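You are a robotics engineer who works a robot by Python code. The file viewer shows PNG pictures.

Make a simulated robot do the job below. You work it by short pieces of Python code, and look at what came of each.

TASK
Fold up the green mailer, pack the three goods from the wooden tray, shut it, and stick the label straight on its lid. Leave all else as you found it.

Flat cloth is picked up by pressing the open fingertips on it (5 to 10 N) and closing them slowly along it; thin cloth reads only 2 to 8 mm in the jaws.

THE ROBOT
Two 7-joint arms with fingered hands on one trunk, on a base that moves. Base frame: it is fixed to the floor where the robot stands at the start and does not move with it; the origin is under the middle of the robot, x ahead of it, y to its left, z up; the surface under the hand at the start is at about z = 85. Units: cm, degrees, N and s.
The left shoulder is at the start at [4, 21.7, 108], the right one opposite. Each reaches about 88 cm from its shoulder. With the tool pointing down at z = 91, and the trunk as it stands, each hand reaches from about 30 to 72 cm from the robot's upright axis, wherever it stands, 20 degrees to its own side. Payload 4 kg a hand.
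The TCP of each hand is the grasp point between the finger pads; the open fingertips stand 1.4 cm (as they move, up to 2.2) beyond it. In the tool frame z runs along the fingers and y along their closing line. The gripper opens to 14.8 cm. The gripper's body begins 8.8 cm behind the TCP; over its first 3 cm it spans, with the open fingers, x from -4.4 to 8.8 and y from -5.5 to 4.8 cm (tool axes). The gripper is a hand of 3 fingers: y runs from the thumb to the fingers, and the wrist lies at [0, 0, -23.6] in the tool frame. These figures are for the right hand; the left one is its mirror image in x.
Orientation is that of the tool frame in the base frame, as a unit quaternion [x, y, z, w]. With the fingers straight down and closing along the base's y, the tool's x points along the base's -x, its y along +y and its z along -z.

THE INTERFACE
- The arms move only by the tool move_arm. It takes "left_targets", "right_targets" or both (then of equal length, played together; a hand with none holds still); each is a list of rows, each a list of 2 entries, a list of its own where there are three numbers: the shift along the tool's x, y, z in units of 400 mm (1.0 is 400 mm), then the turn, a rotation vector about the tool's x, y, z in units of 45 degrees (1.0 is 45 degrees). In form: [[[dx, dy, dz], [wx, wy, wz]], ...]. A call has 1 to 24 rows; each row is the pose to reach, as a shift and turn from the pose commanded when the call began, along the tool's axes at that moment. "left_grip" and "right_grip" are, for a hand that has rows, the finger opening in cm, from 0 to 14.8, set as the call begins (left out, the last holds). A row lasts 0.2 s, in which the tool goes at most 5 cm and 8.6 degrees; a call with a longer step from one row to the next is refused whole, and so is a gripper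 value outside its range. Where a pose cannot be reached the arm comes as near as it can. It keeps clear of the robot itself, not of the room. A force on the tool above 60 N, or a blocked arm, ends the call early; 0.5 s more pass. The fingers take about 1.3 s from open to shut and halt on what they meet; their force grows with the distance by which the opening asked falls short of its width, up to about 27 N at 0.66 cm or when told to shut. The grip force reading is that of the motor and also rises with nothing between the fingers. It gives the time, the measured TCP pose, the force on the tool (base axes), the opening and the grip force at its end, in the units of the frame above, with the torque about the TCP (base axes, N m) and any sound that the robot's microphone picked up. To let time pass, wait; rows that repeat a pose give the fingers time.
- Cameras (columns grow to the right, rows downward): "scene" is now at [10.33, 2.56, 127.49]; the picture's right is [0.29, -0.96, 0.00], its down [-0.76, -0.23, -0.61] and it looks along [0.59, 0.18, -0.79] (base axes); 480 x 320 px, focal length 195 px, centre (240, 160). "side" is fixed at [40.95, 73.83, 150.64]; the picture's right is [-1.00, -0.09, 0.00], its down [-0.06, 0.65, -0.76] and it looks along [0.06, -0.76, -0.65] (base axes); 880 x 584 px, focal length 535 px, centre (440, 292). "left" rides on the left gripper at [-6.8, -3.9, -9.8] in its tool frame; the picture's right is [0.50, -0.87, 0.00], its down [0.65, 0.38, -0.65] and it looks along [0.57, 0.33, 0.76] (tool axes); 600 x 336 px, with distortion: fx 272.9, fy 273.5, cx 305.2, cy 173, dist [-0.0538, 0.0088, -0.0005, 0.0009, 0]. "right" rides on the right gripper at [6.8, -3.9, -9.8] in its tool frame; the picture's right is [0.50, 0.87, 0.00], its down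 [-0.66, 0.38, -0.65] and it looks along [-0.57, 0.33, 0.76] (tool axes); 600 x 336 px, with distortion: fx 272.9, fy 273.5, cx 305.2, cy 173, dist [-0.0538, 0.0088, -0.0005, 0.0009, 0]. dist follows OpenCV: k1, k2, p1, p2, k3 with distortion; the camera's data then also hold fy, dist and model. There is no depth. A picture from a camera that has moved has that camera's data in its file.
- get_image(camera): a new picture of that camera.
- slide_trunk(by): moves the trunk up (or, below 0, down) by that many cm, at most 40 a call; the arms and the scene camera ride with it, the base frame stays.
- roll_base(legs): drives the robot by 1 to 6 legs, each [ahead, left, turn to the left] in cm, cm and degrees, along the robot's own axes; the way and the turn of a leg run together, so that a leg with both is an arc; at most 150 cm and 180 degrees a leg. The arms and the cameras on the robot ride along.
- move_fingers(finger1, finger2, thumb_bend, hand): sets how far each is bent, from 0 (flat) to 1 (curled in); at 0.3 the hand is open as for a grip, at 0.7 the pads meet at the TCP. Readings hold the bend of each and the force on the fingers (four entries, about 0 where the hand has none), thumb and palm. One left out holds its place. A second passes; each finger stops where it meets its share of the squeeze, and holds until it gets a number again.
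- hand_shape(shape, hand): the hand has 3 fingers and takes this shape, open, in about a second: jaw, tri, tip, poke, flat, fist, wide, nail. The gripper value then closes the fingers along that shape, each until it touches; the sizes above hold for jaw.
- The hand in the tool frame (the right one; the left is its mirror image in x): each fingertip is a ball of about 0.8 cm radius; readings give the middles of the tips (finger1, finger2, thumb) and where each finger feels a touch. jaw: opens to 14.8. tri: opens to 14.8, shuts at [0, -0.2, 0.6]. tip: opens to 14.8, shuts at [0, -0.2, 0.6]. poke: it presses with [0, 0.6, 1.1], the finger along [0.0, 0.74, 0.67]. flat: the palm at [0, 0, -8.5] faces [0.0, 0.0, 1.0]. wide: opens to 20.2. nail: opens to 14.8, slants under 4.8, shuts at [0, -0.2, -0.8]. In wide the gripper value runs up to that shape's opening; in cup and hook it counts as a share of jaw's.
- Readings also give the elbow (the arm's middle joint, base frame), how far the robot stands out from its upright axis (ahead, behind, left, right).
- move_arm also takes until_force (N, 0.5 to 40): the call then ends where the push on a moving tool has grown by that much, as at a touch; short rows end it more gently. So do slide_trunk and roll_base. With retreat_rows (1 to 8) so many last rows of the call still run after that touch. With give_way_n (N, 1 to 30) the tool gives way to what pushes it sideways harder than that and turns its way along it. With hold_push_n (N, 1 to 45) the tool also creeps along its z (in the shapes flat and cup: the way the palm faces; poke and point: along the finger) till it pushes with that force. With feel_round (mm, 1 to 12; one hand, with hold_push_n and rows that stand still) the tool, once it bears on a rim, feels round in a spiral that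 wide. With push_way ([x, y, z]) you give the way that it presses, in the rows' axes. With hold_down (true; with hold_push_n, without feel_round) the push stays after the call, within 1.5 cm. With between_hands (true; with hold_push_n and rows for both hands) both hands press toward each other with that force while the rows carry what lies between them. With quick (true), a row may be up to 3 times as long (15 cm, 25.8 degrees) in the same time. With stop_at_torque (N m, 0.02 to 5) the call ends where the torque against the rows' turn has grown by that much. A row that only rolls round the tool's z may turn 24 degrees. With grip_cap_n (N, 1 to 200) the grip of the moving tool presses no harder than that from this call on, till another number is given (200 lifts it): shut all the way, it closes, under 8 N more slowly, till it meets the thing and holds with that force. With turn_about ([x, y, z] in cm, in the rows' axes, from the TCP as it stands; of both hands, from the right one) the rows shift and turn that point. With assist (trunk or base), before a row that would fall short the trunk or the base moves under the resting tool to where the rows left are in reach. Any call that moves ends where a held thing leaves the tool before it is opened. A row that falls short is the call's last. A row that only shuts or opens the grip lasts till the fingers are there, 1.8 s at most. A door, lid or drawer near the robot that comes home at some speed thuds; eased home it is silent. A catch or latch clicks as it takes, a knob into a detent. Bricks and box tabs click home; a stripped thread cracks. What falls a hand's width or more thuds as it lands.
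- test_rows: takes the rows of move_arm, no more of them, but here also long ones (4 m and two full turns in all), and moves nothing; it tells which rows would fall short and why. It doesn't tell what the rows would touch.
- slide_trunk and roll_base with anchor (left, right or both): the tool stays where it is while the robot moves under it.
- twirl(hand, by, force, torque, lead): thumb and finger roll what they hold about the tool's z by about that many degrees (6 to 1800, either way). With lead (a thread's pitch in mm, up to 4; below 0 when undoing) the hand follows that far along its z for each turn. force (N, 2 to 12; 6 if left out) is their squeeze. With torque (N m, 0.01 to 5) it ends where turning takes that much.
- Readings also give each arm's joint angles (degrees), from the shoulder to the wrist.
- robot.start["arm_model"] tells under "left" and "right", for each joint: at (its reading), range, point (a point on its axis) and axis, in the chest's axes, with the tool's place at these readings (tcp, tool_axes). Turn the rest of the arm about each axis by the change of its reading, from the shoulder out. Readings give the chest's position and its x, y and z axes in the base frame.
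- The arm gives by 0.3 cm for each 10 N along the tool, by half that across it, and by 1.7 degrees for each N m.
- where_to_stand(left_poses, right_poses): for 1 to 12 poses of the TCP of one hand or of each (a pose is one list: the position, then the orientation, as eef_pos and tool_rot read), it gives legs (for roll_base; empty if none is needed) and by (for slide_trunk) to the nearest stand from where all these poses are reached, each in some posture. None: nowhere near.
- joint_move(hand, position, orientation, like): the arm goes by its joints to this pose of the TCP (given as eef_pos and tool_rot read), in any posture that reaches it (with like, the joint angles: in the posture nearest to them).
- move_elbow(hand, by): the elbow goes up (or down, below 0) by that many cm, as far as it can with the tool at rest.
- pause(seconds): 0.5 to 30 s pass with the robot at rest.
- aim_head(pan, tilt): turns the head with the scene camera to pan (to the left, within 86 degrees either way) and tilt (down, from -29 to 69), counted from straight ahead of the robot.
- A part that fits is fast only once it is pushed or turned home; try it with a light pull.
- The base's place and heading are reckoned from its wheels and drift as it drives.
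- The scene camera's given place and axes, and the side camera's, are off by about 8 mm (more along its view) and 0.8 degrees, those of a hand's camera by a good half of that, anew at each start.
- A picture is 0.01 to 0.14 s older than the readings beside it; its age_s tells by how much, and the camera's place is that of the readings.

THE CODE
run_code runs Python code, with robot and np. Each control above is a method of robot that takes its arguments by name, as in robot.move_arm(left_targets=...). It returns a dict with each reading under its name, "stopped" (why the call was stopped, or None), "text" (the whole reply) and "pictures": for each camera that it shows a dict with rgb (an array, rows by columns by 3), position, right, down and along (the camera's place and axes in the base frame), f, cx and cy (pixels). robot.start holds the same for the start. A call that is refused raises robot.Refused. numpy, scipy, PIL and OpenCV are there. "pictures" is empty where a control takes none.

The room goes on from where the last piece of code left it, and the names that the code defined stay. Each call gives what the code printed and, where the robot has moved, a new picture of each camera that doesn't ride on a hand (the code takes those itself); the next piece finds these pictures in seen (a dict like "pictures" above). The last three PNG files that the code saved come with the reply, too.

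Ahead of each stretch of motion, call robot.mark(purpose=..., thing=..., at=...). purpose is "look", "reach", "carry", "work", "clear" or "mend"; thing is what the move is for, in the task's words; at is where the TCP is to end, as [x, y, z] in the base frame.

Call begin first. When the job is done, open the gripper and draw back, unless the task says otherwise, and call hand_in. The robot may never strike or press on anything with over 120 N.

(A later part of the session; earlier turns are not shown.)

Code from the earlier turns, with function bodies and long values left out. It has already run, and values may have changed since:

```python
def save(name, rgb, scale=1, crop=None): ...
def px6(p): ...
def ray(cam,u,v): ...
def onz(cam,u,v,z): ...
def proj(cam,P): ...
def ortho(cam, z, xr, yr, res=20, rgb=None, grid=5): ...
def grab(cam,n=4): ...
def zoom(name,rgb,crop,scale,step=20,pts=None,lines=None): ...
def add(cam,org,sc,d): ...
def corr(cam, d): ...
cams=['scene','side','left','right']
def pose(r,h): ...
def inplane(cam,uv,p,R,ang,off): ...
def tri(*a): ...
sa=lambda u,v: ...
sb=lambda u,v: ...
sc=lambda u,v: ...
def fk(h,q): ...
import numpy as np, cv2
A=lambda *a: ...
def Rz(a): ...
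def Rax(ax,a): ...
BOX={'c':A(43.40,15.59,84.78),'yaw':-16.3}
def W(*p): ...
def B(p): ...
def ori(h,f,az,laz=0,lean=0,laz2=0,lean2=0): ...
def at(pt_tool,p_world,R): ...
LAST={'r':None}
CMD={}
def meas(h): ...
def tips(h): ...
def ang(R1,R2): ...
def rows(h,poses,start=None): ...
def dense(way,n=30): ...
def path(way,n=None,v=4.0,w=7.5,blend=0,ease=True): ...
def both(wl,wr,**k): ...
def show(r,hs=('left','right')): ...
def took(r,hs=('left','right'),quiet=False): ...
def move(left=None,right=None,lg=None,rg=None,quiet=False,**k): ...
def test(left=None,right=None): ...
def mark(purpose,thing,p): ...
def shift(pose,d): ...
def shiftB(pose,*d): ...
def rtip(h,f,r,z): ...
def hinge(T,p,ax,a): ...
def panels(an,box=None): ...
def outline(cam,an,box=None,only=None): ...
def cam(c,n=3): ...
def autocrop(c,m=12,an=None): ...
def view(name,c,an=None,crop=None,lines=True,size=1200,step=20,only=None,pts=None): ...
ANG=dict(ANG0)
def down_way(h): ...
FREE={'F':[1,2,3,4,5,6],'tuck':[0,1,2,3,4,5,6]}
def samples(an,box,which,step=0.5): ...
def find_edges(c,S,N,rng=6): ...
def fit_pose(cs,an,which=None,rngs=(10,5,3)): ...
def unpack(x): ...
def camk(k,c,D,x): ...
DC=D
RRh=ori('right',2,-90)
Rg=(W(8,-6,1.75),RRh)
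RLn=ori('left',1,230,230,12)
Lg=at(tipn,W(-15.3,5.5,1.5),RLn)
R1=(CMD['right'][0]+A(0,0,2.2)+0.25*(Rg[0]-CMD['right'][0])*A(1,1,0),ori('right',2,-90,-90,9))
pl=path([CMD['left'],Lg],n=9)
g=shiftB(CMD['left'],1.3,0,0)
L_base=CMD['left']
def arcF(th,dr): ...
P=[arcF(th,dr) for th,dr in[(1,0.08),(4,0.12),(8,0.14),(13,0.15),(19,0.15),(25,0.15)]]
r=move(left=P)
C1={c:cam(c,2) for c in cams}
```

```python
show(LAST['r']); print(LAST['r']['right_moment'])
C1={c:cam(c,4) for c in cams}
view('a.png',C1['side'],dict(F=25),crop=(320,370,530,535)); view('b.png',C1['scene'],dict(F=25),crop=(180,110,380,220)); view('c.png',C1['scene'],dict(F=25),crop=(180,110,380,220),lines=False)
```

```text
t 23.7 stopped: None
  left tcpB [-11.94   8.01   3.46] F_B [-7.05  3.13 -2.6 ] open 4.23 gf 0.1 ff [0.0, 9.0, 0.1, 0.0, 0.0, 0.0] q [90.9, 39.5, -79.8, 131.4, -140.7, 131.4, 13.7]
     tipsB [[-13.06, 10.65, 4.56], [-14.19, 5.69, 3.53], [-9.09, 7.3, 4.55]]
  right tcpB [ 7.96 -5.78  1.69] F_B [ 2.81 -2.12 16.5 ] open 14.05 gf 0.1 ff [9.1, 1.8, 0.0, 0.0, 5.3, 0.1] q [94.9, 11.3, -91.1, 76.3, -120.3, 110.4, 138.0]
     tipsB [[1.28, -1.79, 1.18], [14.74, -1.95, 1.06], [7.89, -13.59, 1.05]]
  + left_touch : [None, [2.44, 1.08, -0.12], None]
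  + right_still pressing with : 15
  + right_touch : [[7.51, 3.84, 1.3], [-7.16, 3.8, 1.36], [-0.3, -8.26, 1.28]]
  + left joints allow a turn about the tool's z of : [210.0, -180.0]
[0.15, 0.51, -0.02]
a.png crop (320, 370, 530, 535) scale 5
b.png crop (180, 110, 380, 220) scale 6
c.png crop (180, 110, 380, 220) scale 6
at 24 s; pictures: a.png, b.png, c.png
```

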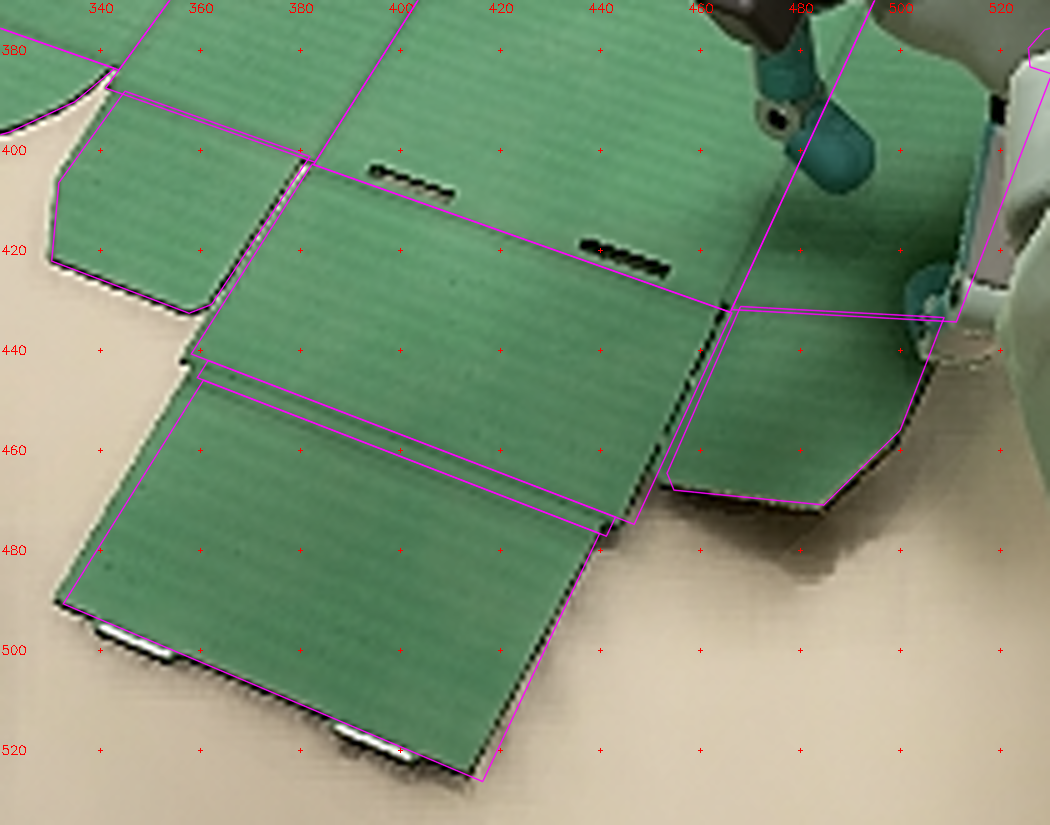

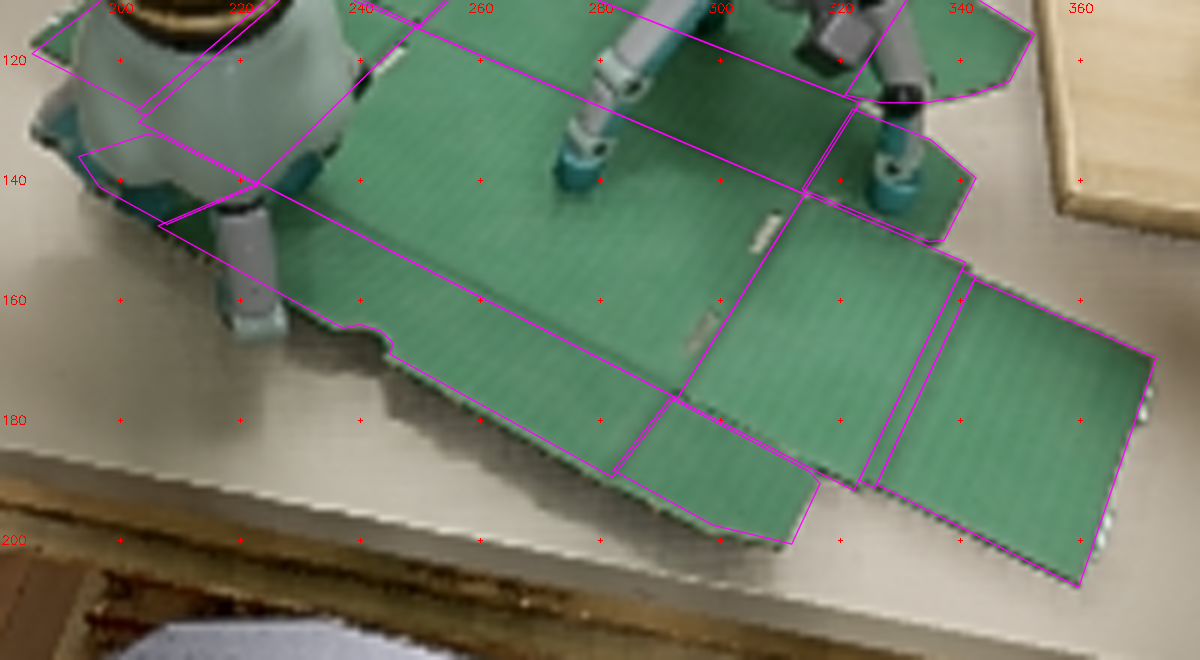

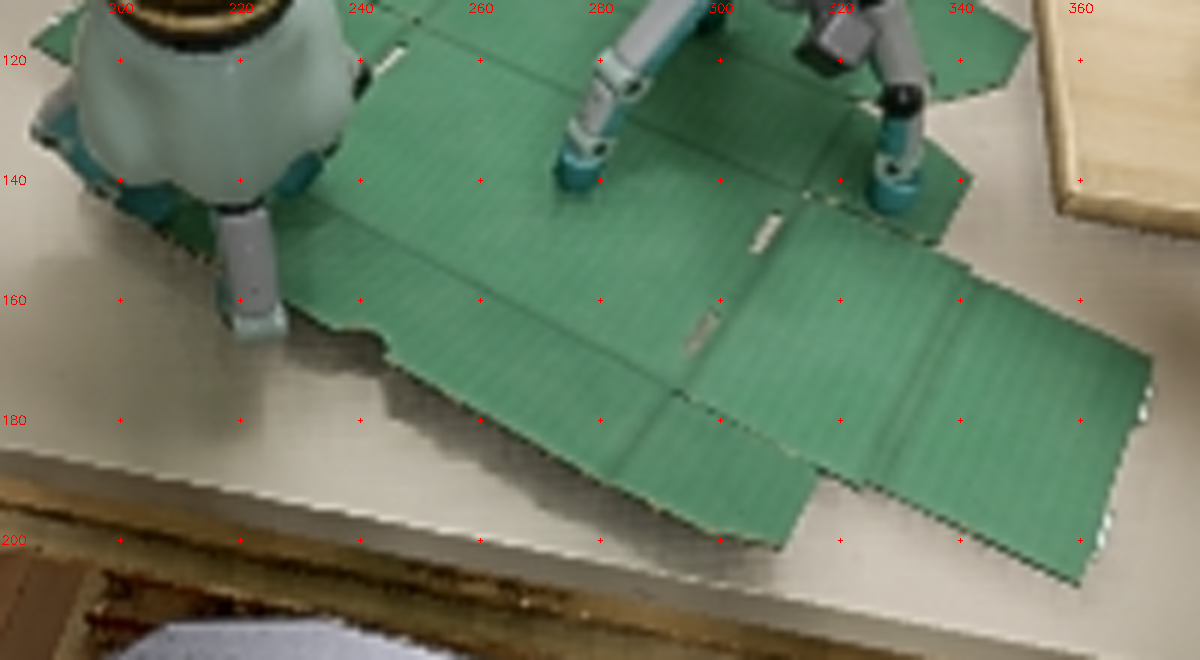

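```python
P=[arcF(th,dr) for th,dr in[(30,0.2),(37,0.25),(45,0.27),(53,0.27),(60,0.27),(65,0.27)]]
mark('work','green mailer',P[-1][0])
r=move(left=P+[P[-1]])
print(r['left_fingertips'],r['left_moment'],r['right_ft_force'],r['right_finger forces'])
C1={c:cam(c,2) for c in cams}
view('a.png',C1['left'],dict(F=62)); view('b.png',C1['scene'],dict(F=62),crop=(180,110,380,220))
```

```text
t 25.7 stopped: None
  left tcpB [-8.18  7.99  6.94] F_B [-2.78  1.71  0.3 ] open 4.25 gf 0.0 ff [0.0, 3.9, 0.1, 0.0, 0.0, 0.0] q [95.9, 36.8, -79.8, 122.5, -137.7, 131.6, 8.0]
     tipsB [[-9.3, 10.63, 8.02], [-10.08, 5.55, 7.17], [-5.33, 7.29, 8.05]]
  + left_touch : [None, [2.51, 0.77, -0.32], None]
  + right_still pressing with : 15
  + right_touch : [[7.23, 3.97, 1.33], [-7.09, 4.12, 1.29], [0.12, -8.27, 1.34]]
  + left joints allow a turn about the tool's z of : [200.0, -180.0]
[[-2.56, 1.48, -0.8], [2.64, 1.37, -0.86], [0.0, -3.03, -0.8]] [0.01, 0.01, -0.08] [0.8, -1.1, 14.9] [3.7, 4.8, 0.0, 0.1, 6.1, 0.0]
a.png crop (0, 0, 600, 336) scale 2
b.png crop (180, 110, 380, 220) scale 6
at 26 s; pictures: scene, side, a.png, b.png
```

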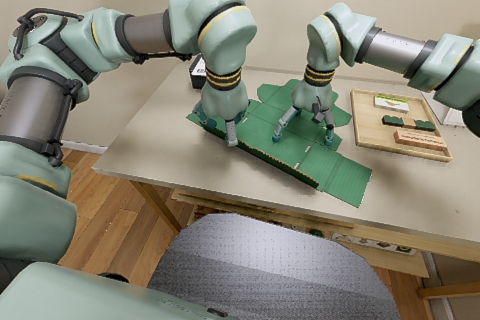

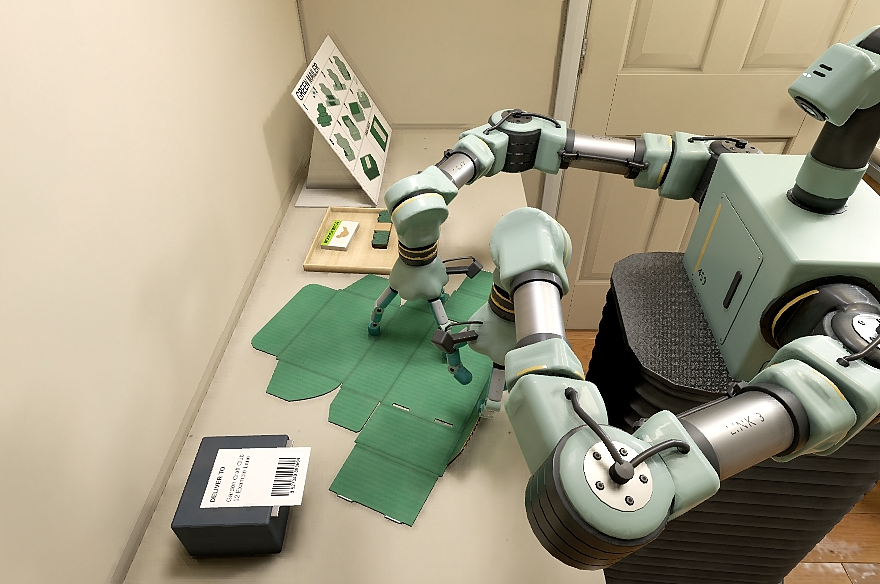

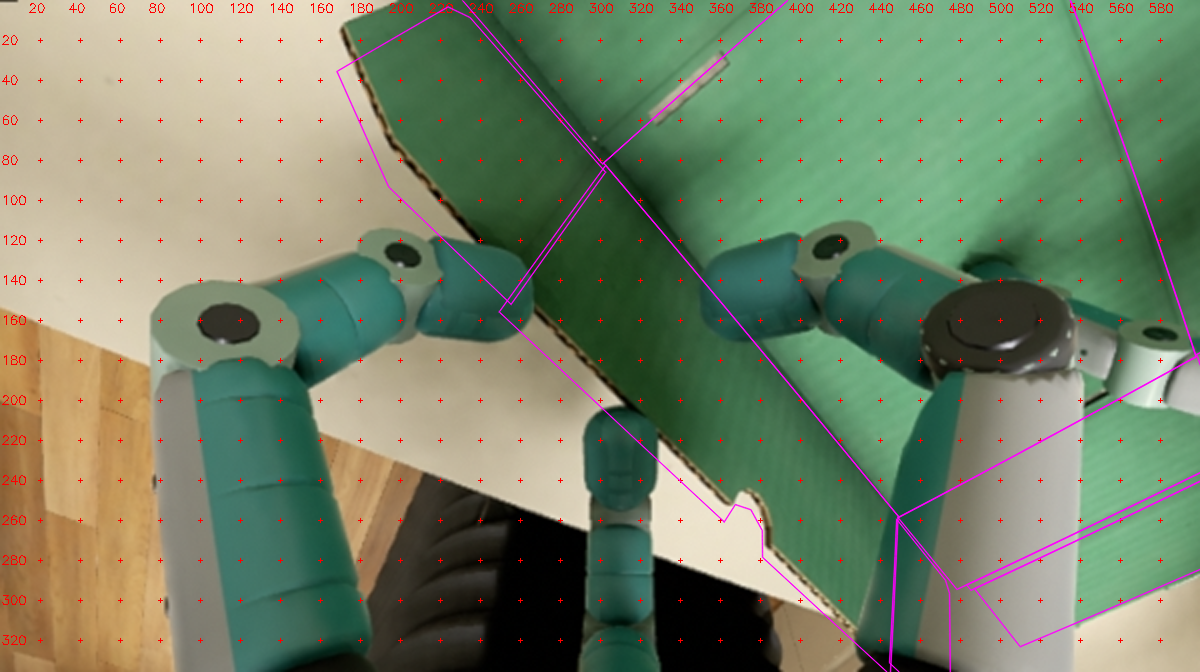

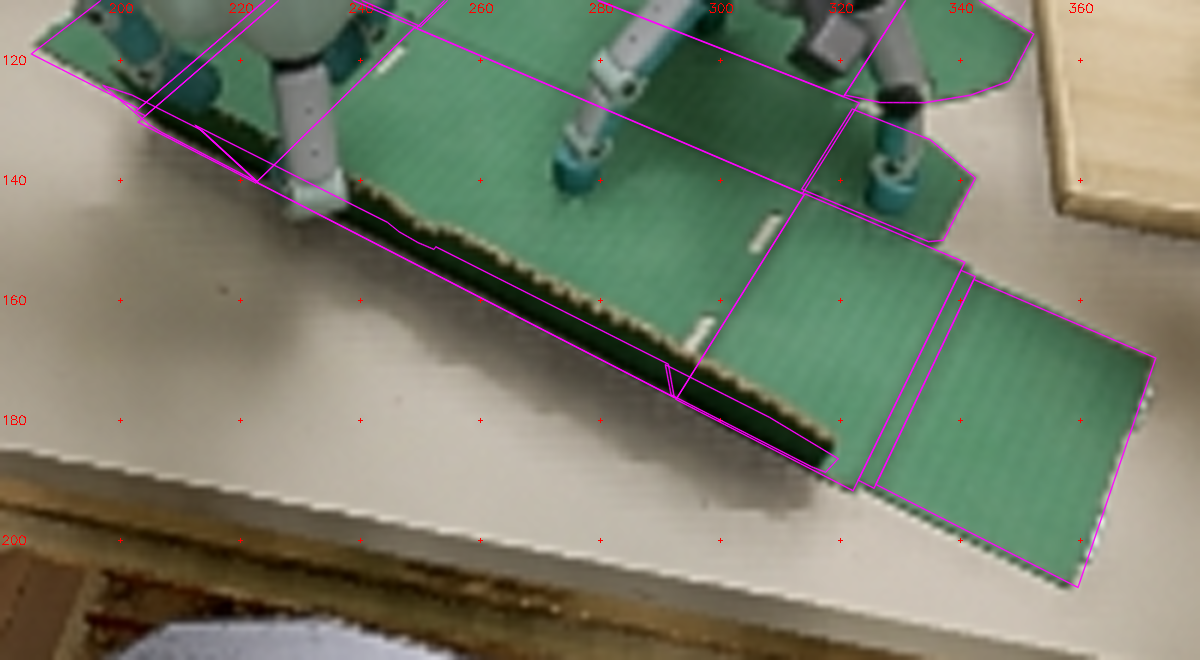

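```python
tipn=A(2.57,1.5,-0.79)
def ballF(th,r,off):
    t=np.radians(th); e=A(-np.cos(t),0,np.sin(t)); n=A(-np.sin(t),0,-np.cos(t))
    return at(tipn,W(A(-6.8,5.6,0.1)+r*e+off*n),RLn)
print(B(CMD['left'][0]+CMD['left'][1]@tipn), B(ballF(69,7.7,0.5)[0]+RLn@tipn))
P=[ballF(*a) for a in[(74,7.6,0.55),(83,7.45,0.65),(93,7.25,0.75),(103,7.0,0.82),(112,6.8,0.85),(118,6.7,0.85),(120,6.7,0.85),(120,6.7,0.85)]]
mark('work','green mailer',P[-1][0])
r=move(left=P)
print(r['left_fingertips'],r['left_moment'],r['right_ft_force'],r['right_finger forces'])
C1={c:cam(c,2) for c in cams}
view('a.png',C1['left'],dict(F=120)); view('b.png',C1['scene'],dict(F=120),crop=(180,100,380,220))
```

```text
[-10.17   5.69   7.11] [-10.03   5.6    7.11]
t 27.9 stopped: None
  left tcpB [-2.16  7.84  6.32] F_B [-1.93 -0.85  1.1 ] open 4.2 gf 0.1 ff [0.0, 2.5, 0.0, 0.0, 0.0, 0.1] q [96.0, 31.4, -83.3, 109.2, -139.3, 127.4, 2.9]
     tipsB [[-3.31, 10.45, 7.42], [-4.08, 5.48, 6.47], [0.69, 7.15, 7.43]]
  + left_touch : [None, [2.54, 0.69, -0.04], None]
  + right_still pressing with : 15
  + right_touch : [[7.26, 4.06, 1.34], [-7.25, 4.02, 1.31], [0.02, -8.37, 1.27]]
  + left joints allow a turn about the tool's z of : [190.0, -190.0]
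[[-2.56, 1.48, -0.8], [2.56, 1.43, -0.8], [0.0, -3.03, -0.8]] [-0.03, 0.03, -0.01] [2.4, 0.0, 14.7] [4.4, 3.6, 0.0, 0.0, 5.8, 0.1]
a.png crop (0, 0, 600, 336) scale 2
b.png crop (180, 100, 380, 220) scale 6
at 28 s; pictures: scene, side, a.png, b.png
```

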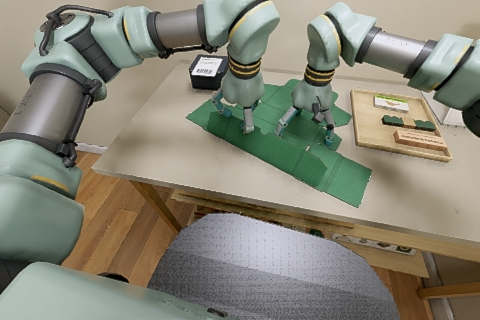

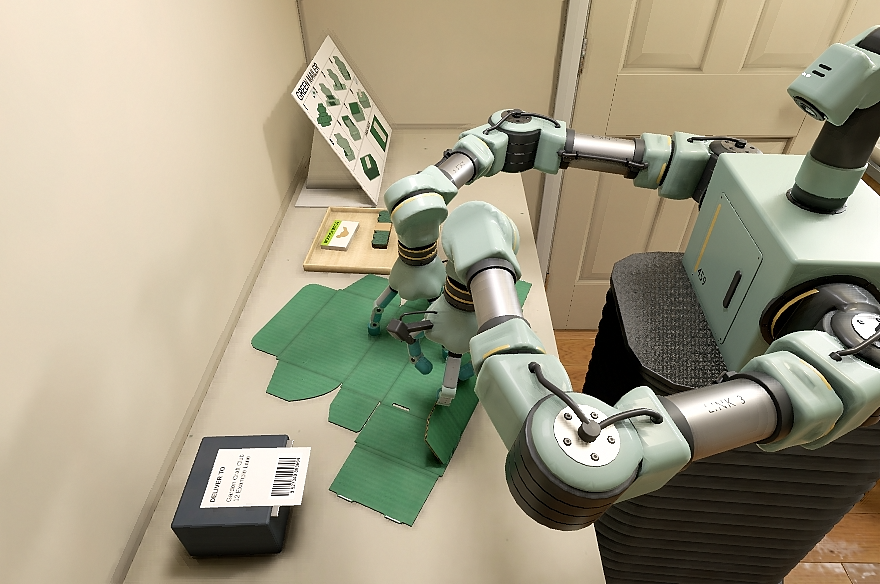

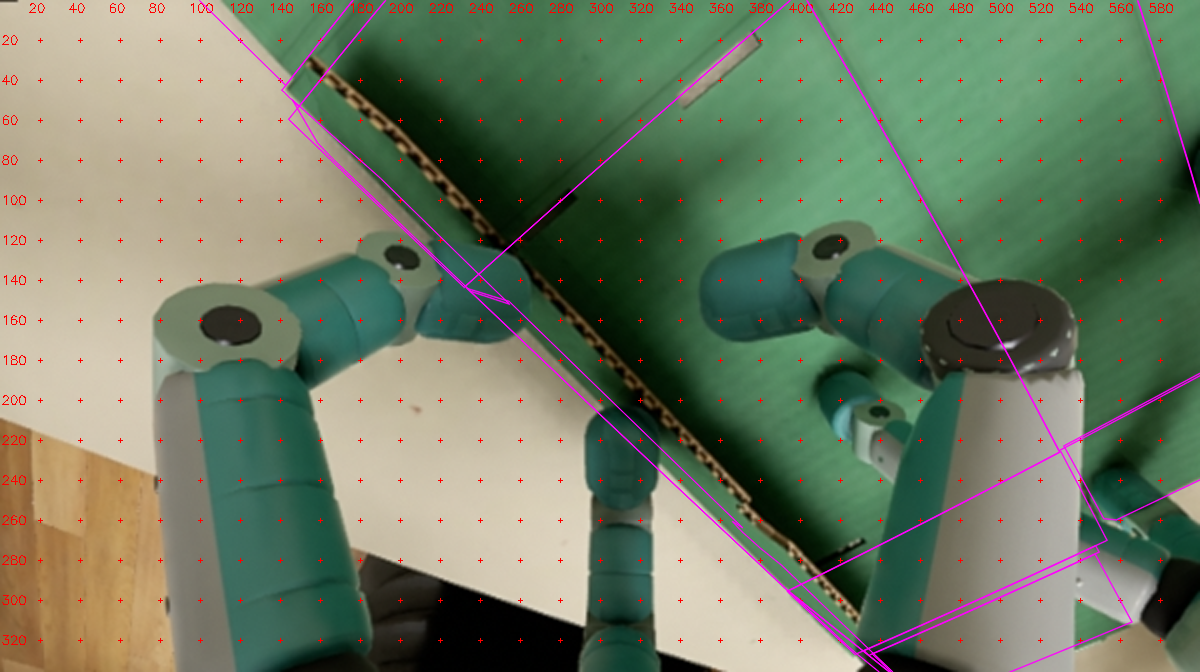

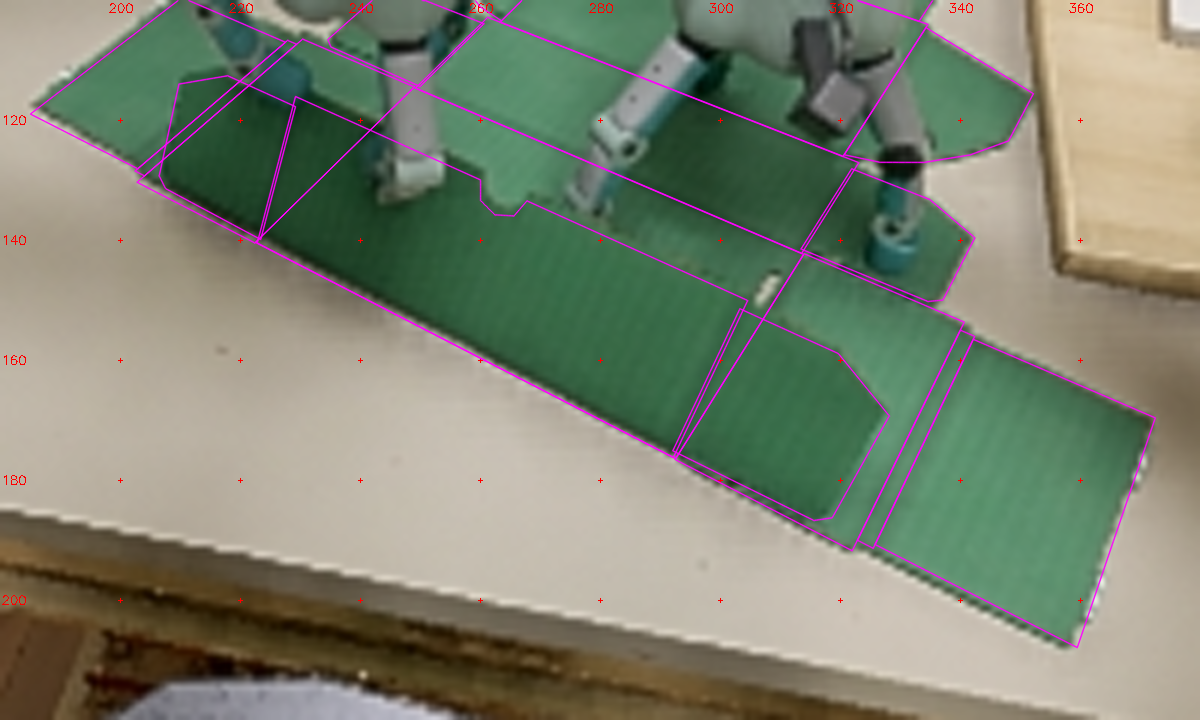

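```python
P=[ballF(*a) for a in[(114,6.7,0.85),(103,6.75,0.85),(92,6.8,0.85),(82,6.8,0.85),(77,6.8,0.85)]]
mark('clear','green mailer',P[-1][0])
r=move(left=P)
C1={c:cam(c,2) for c in cams}
view('a.png',C1['left'],dict(F=90)); view('b.png',C1['scene'],dict(F=90),crop=(180,100,380,220)); view('c.png',C1['side'],dict(F=90),crop=(380,330,540,500))
```

```text
t 29.5 stopped: None
  left tcpB [-7.05  8.03  6.85] F_B [-1.39  1.96 11.  ] open 4.37 gf 0.0 ff [10.8, 0.0, 0.0, 0.0, 0.0, 0.1] q [95.7, 35.2, -80.6, 119.9, -139.6, 132.1, 7.2]
     tipsB [[-8.27, 10.71, 8.06], [-8.98, 5.67, 6.97], [-4.19, 7.36, 7.95]]
  + left_touch : [[-2.47, 1.02, -0.25], None, None]
  + right_still pressing with : 15
  + right_touch : [[7.17, 4.12, 1.31], [-7.18, 4.09, 1.26], [-0.06, -8.25, 1.28]]
  + left joints allow a turn about the tool's z of : [200.0, -180.0]
a.png crop (0, 0, 600, 336) scale 2
b.png crop (180, 100, 380, 220) scale 6
c.png crop (380, 330, 540, 500) scale 7
at 30 s; pictures: scene, side, a.png, b.png, c.png
```

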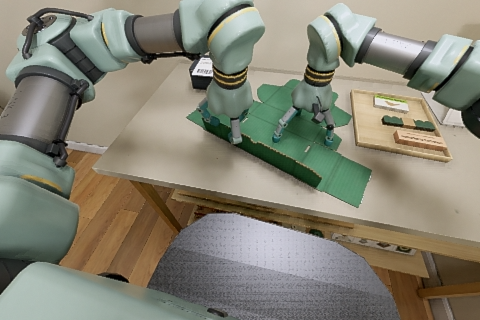

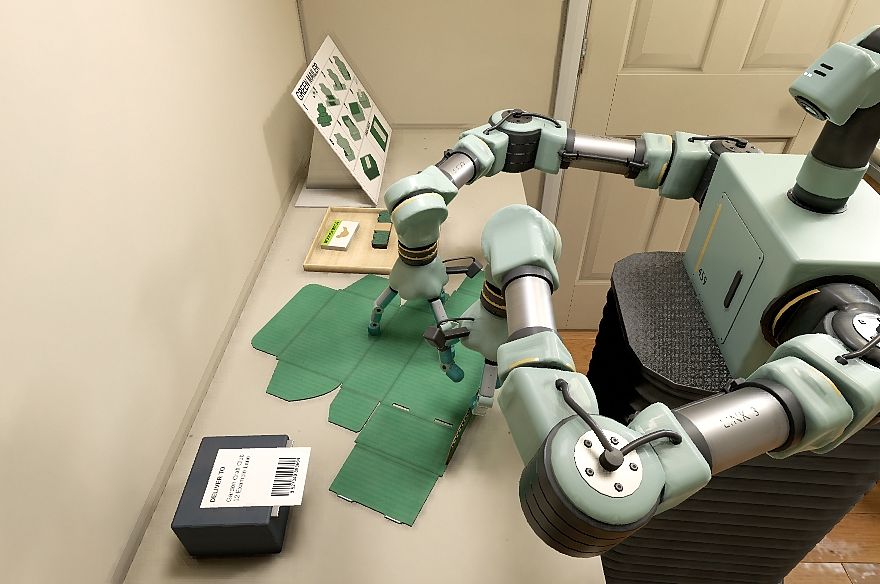

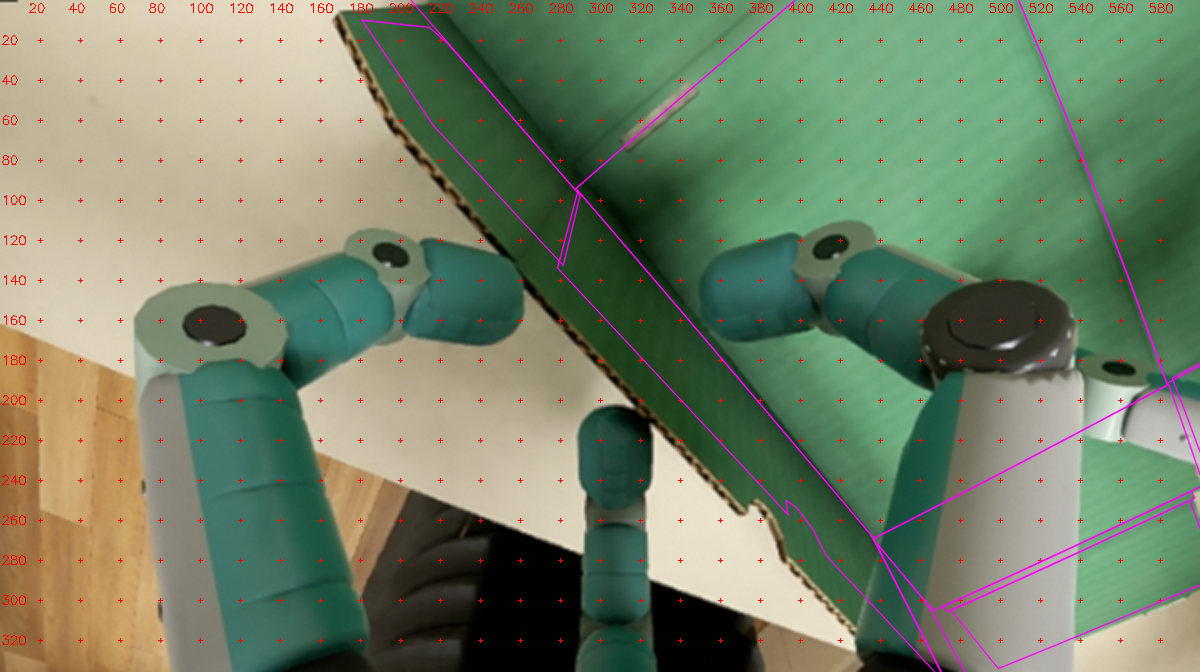

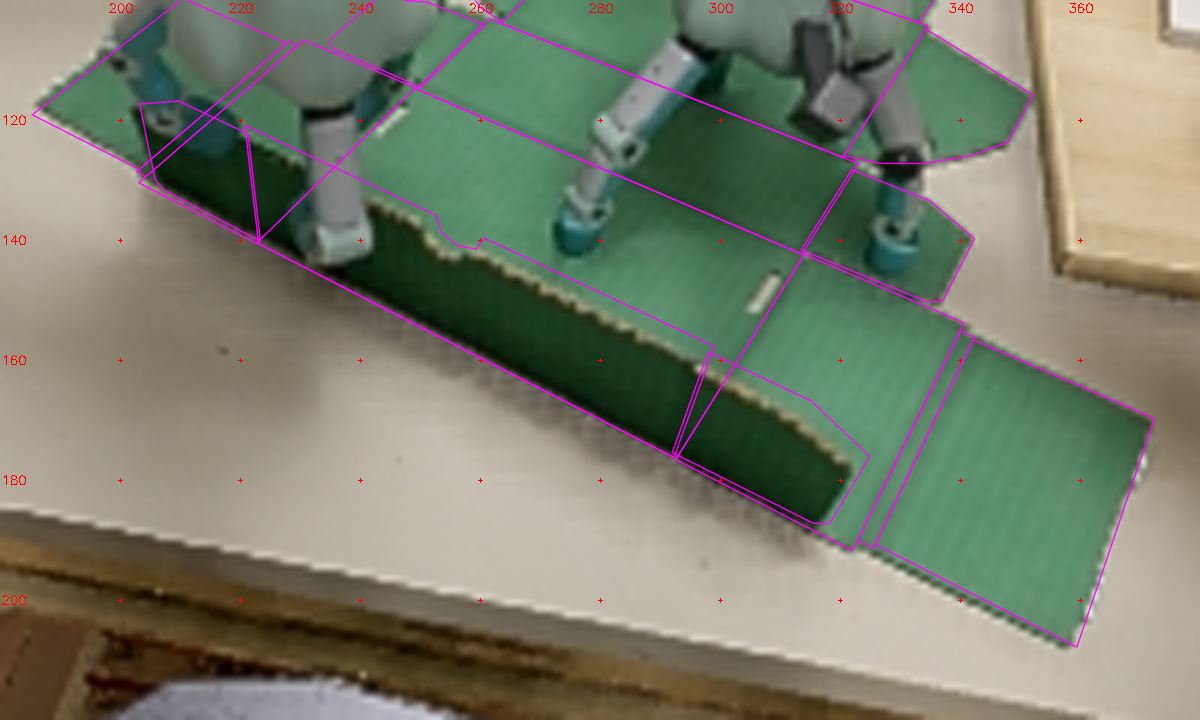

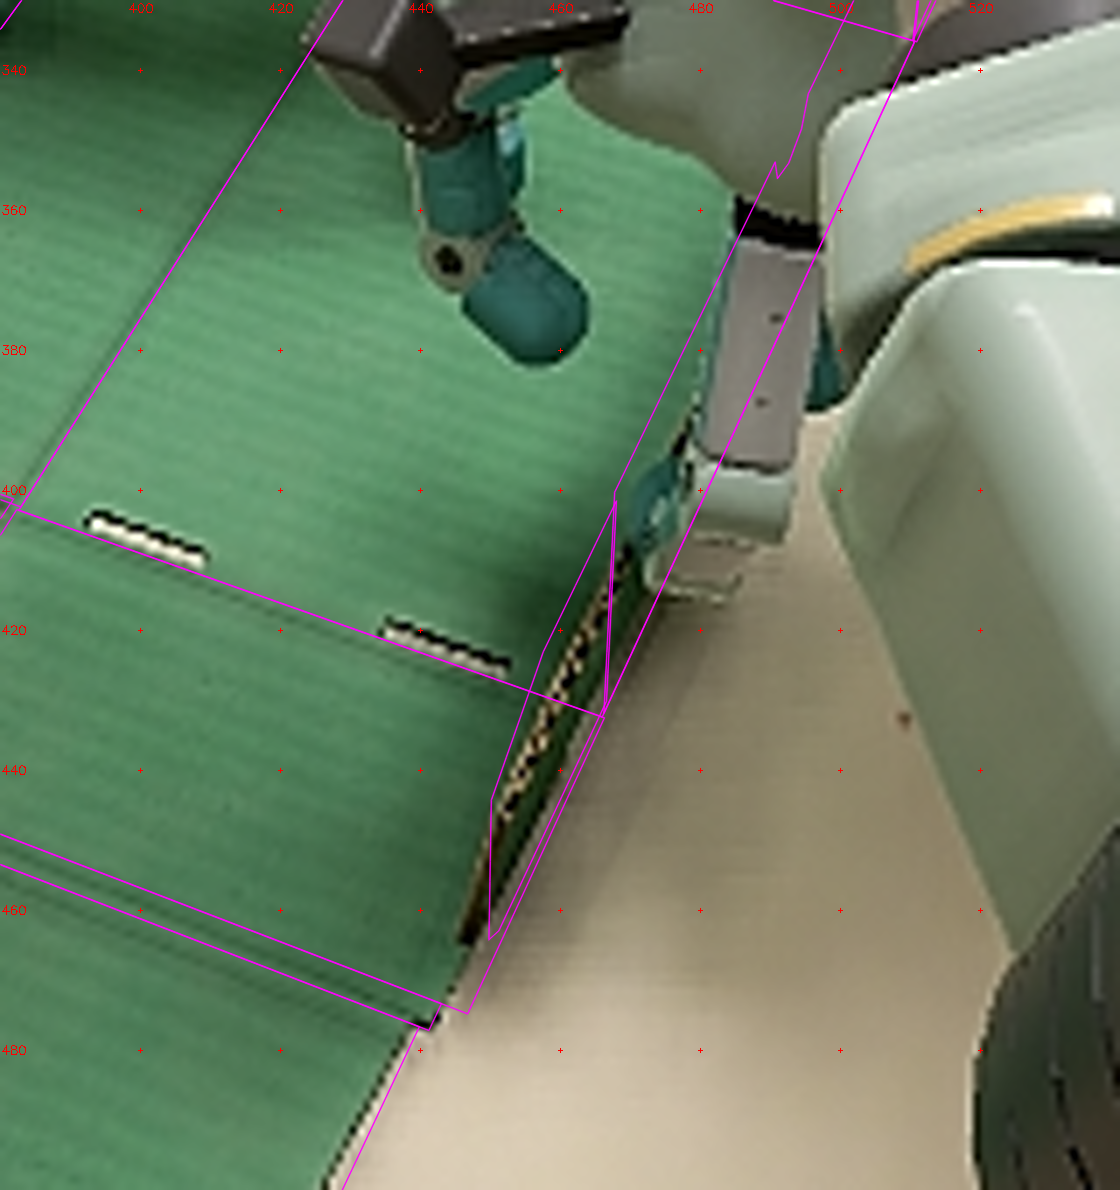

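```python
g=shiftB(CMD['left'],-0.3,0.5,2.0)
mark('clear','green mailer',g[0])
r=move(left=path([CMD['left'],shiftB(CMD['left'],0,0,0.8),g],n=3))
C1={c:cam(c,3) for c in cams}
FLAT={k:v for k,v in FREE.items() if k not in('F','eFL','eFR')}
BOX.update(fit_pose([C1[c] for c in('side','scene','right')],ANG,FLAT,rngs=(6,3)))
view('a.png',C1['left'],dict(F=90)); view('b.png',C1['scene'],dict(F=90),crop=(180,100,380,220)); view('c.png',C1['side'],dict(F=90),crop=(380,330,540,500))
```

```text
t 30.8 stopped: None
  left tcpB [-7.39  8.43  8.33] F_B [0.32 0.32 0.4 ] open 4.23 gf 0.1 ff [0.0, 0.1, 0.1, 0.0, 0.0, 0.0] q [97.7, 36.2, -80.0, 119.6, -137.5, 132.7, 5.6]
     tipsB [[-8.57, 11.11, 9.5], [-9.45, 6.08, 8.45], [-4.53, 7.76, 9.43]]
  + right_still pressing with : 15
  + right_touch : [[7.05, 4.11, 1.28], [-7.05, 4.19, 1.31], [0.1, -8.31, 1.29]]
  + left joints allow a turn about the tool's z of : [190.0, -190.0]
fit [ 44.22  15.51 -19.12] n [141, 165, 52] rms 1.02
a.png crop (0, 0, 600, 336) scale 2
b.png crop (180, 100, 380, 220) scale 6
c.png crop (380, 330, 540, 500) scale 7
at 31 s; pictures: scene, side, a.png, b.png, c.png
```

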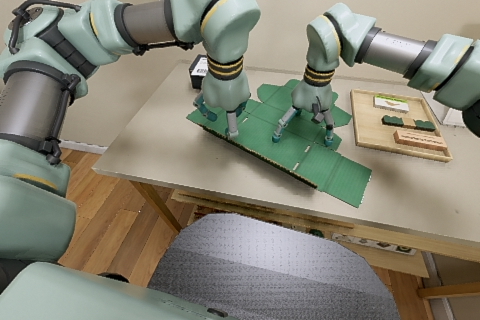

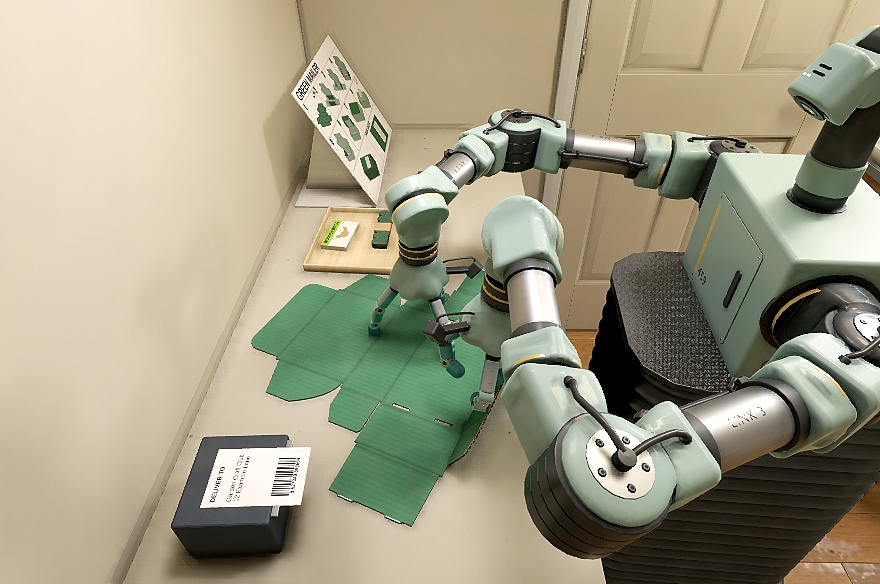

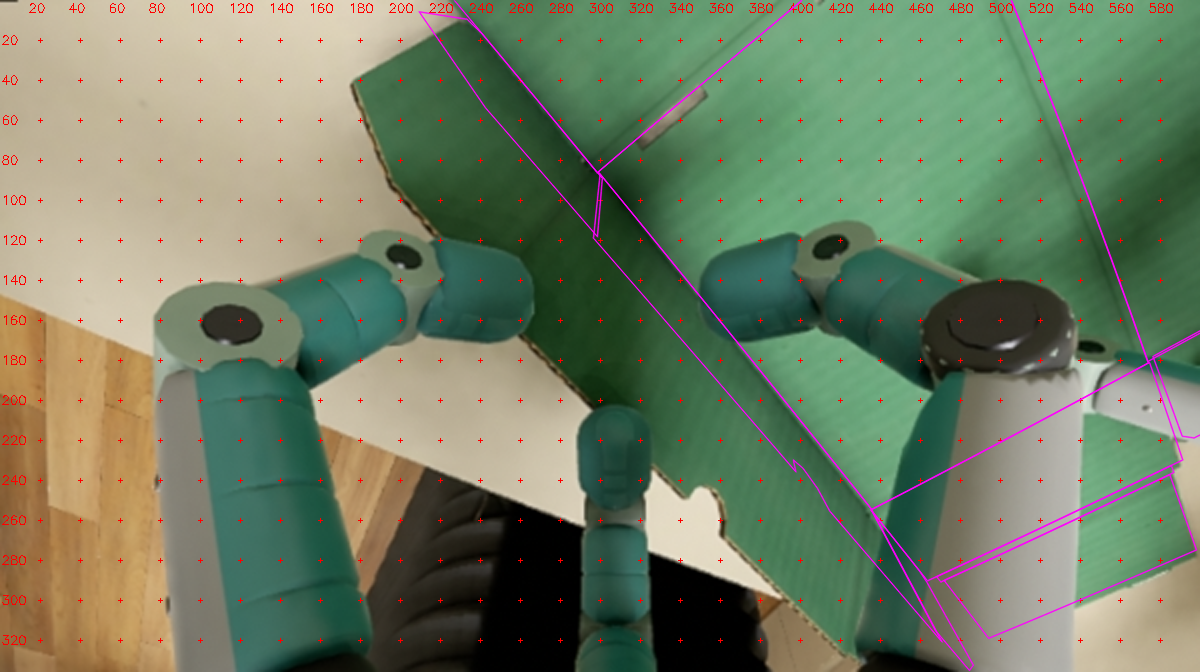

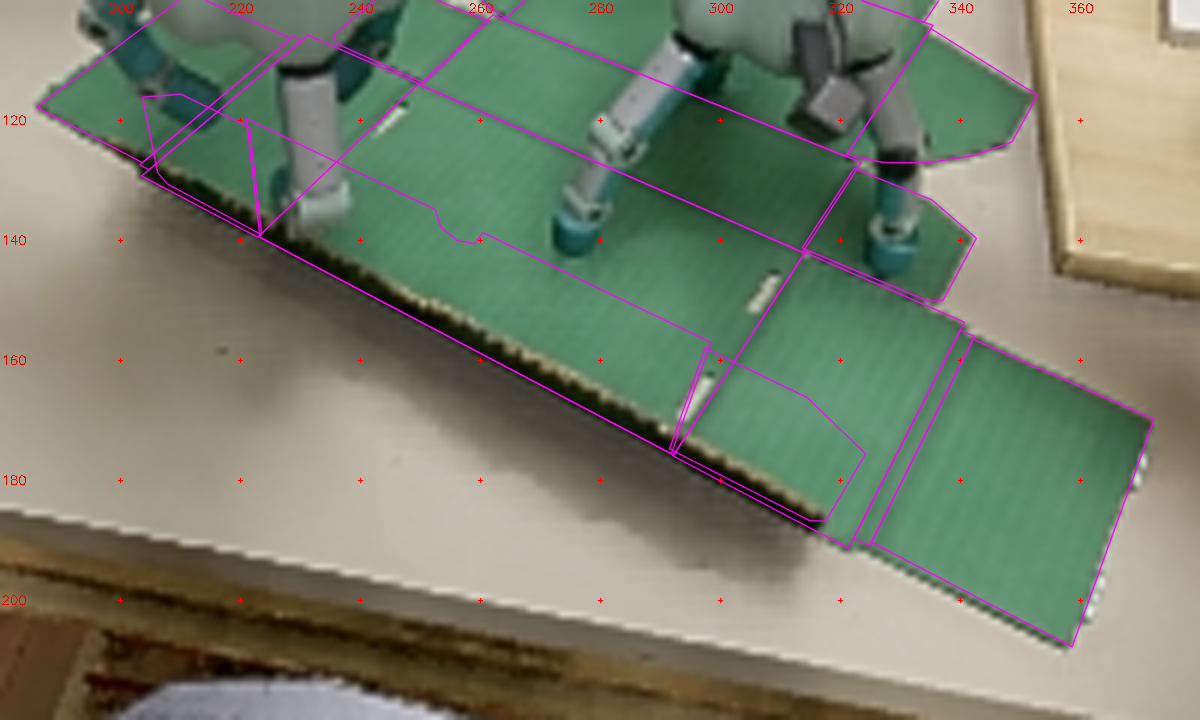

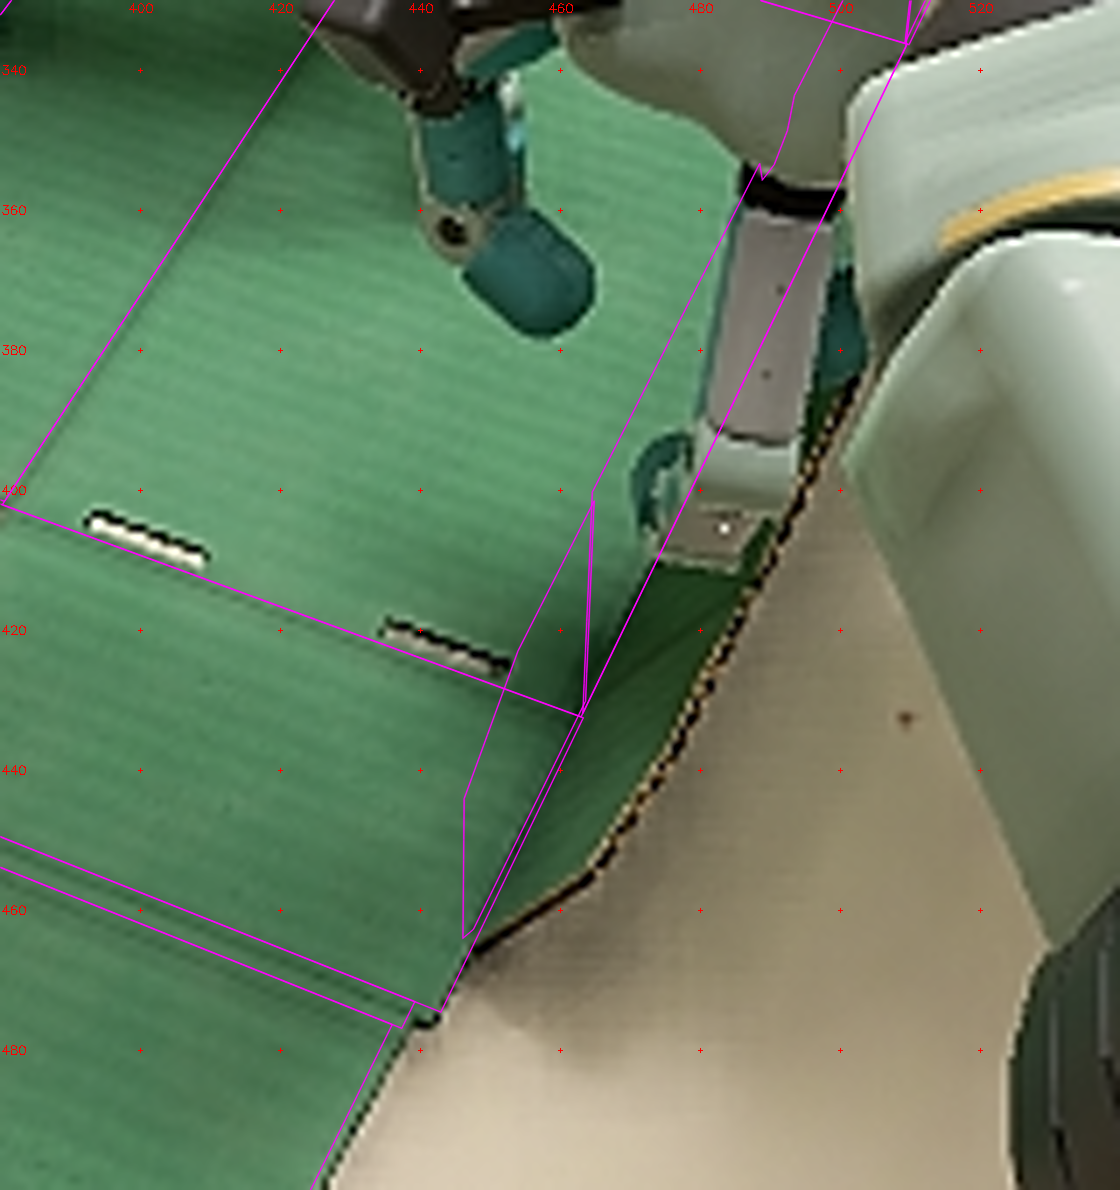

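```python
raw2={c:grab(c,4) for c in cams}
DC['left']=np.zeros(6)
c=corr(raw2['left'],DC['left'])
p,R=meas('left')
view('a.png',c,dict(F=58),pts=proj(c,tips('left')))
view('b.png',corr(raw2['side'],DC['side']),dict(F=58),crop=(380,330,540,500))
view('c.png',corr(raw2['scene'],DC['scene']),dict(F=58),crop=(180,100,380,220))
```

```text
a.png crop (0, 0, 600, 336) scale 2
b.png crop (380, 330, 540, 500) scale 7
c.png crop (180, 100, 380, 220) scale 6
at 31 s; pictures: a.png, b.png, c.png
```

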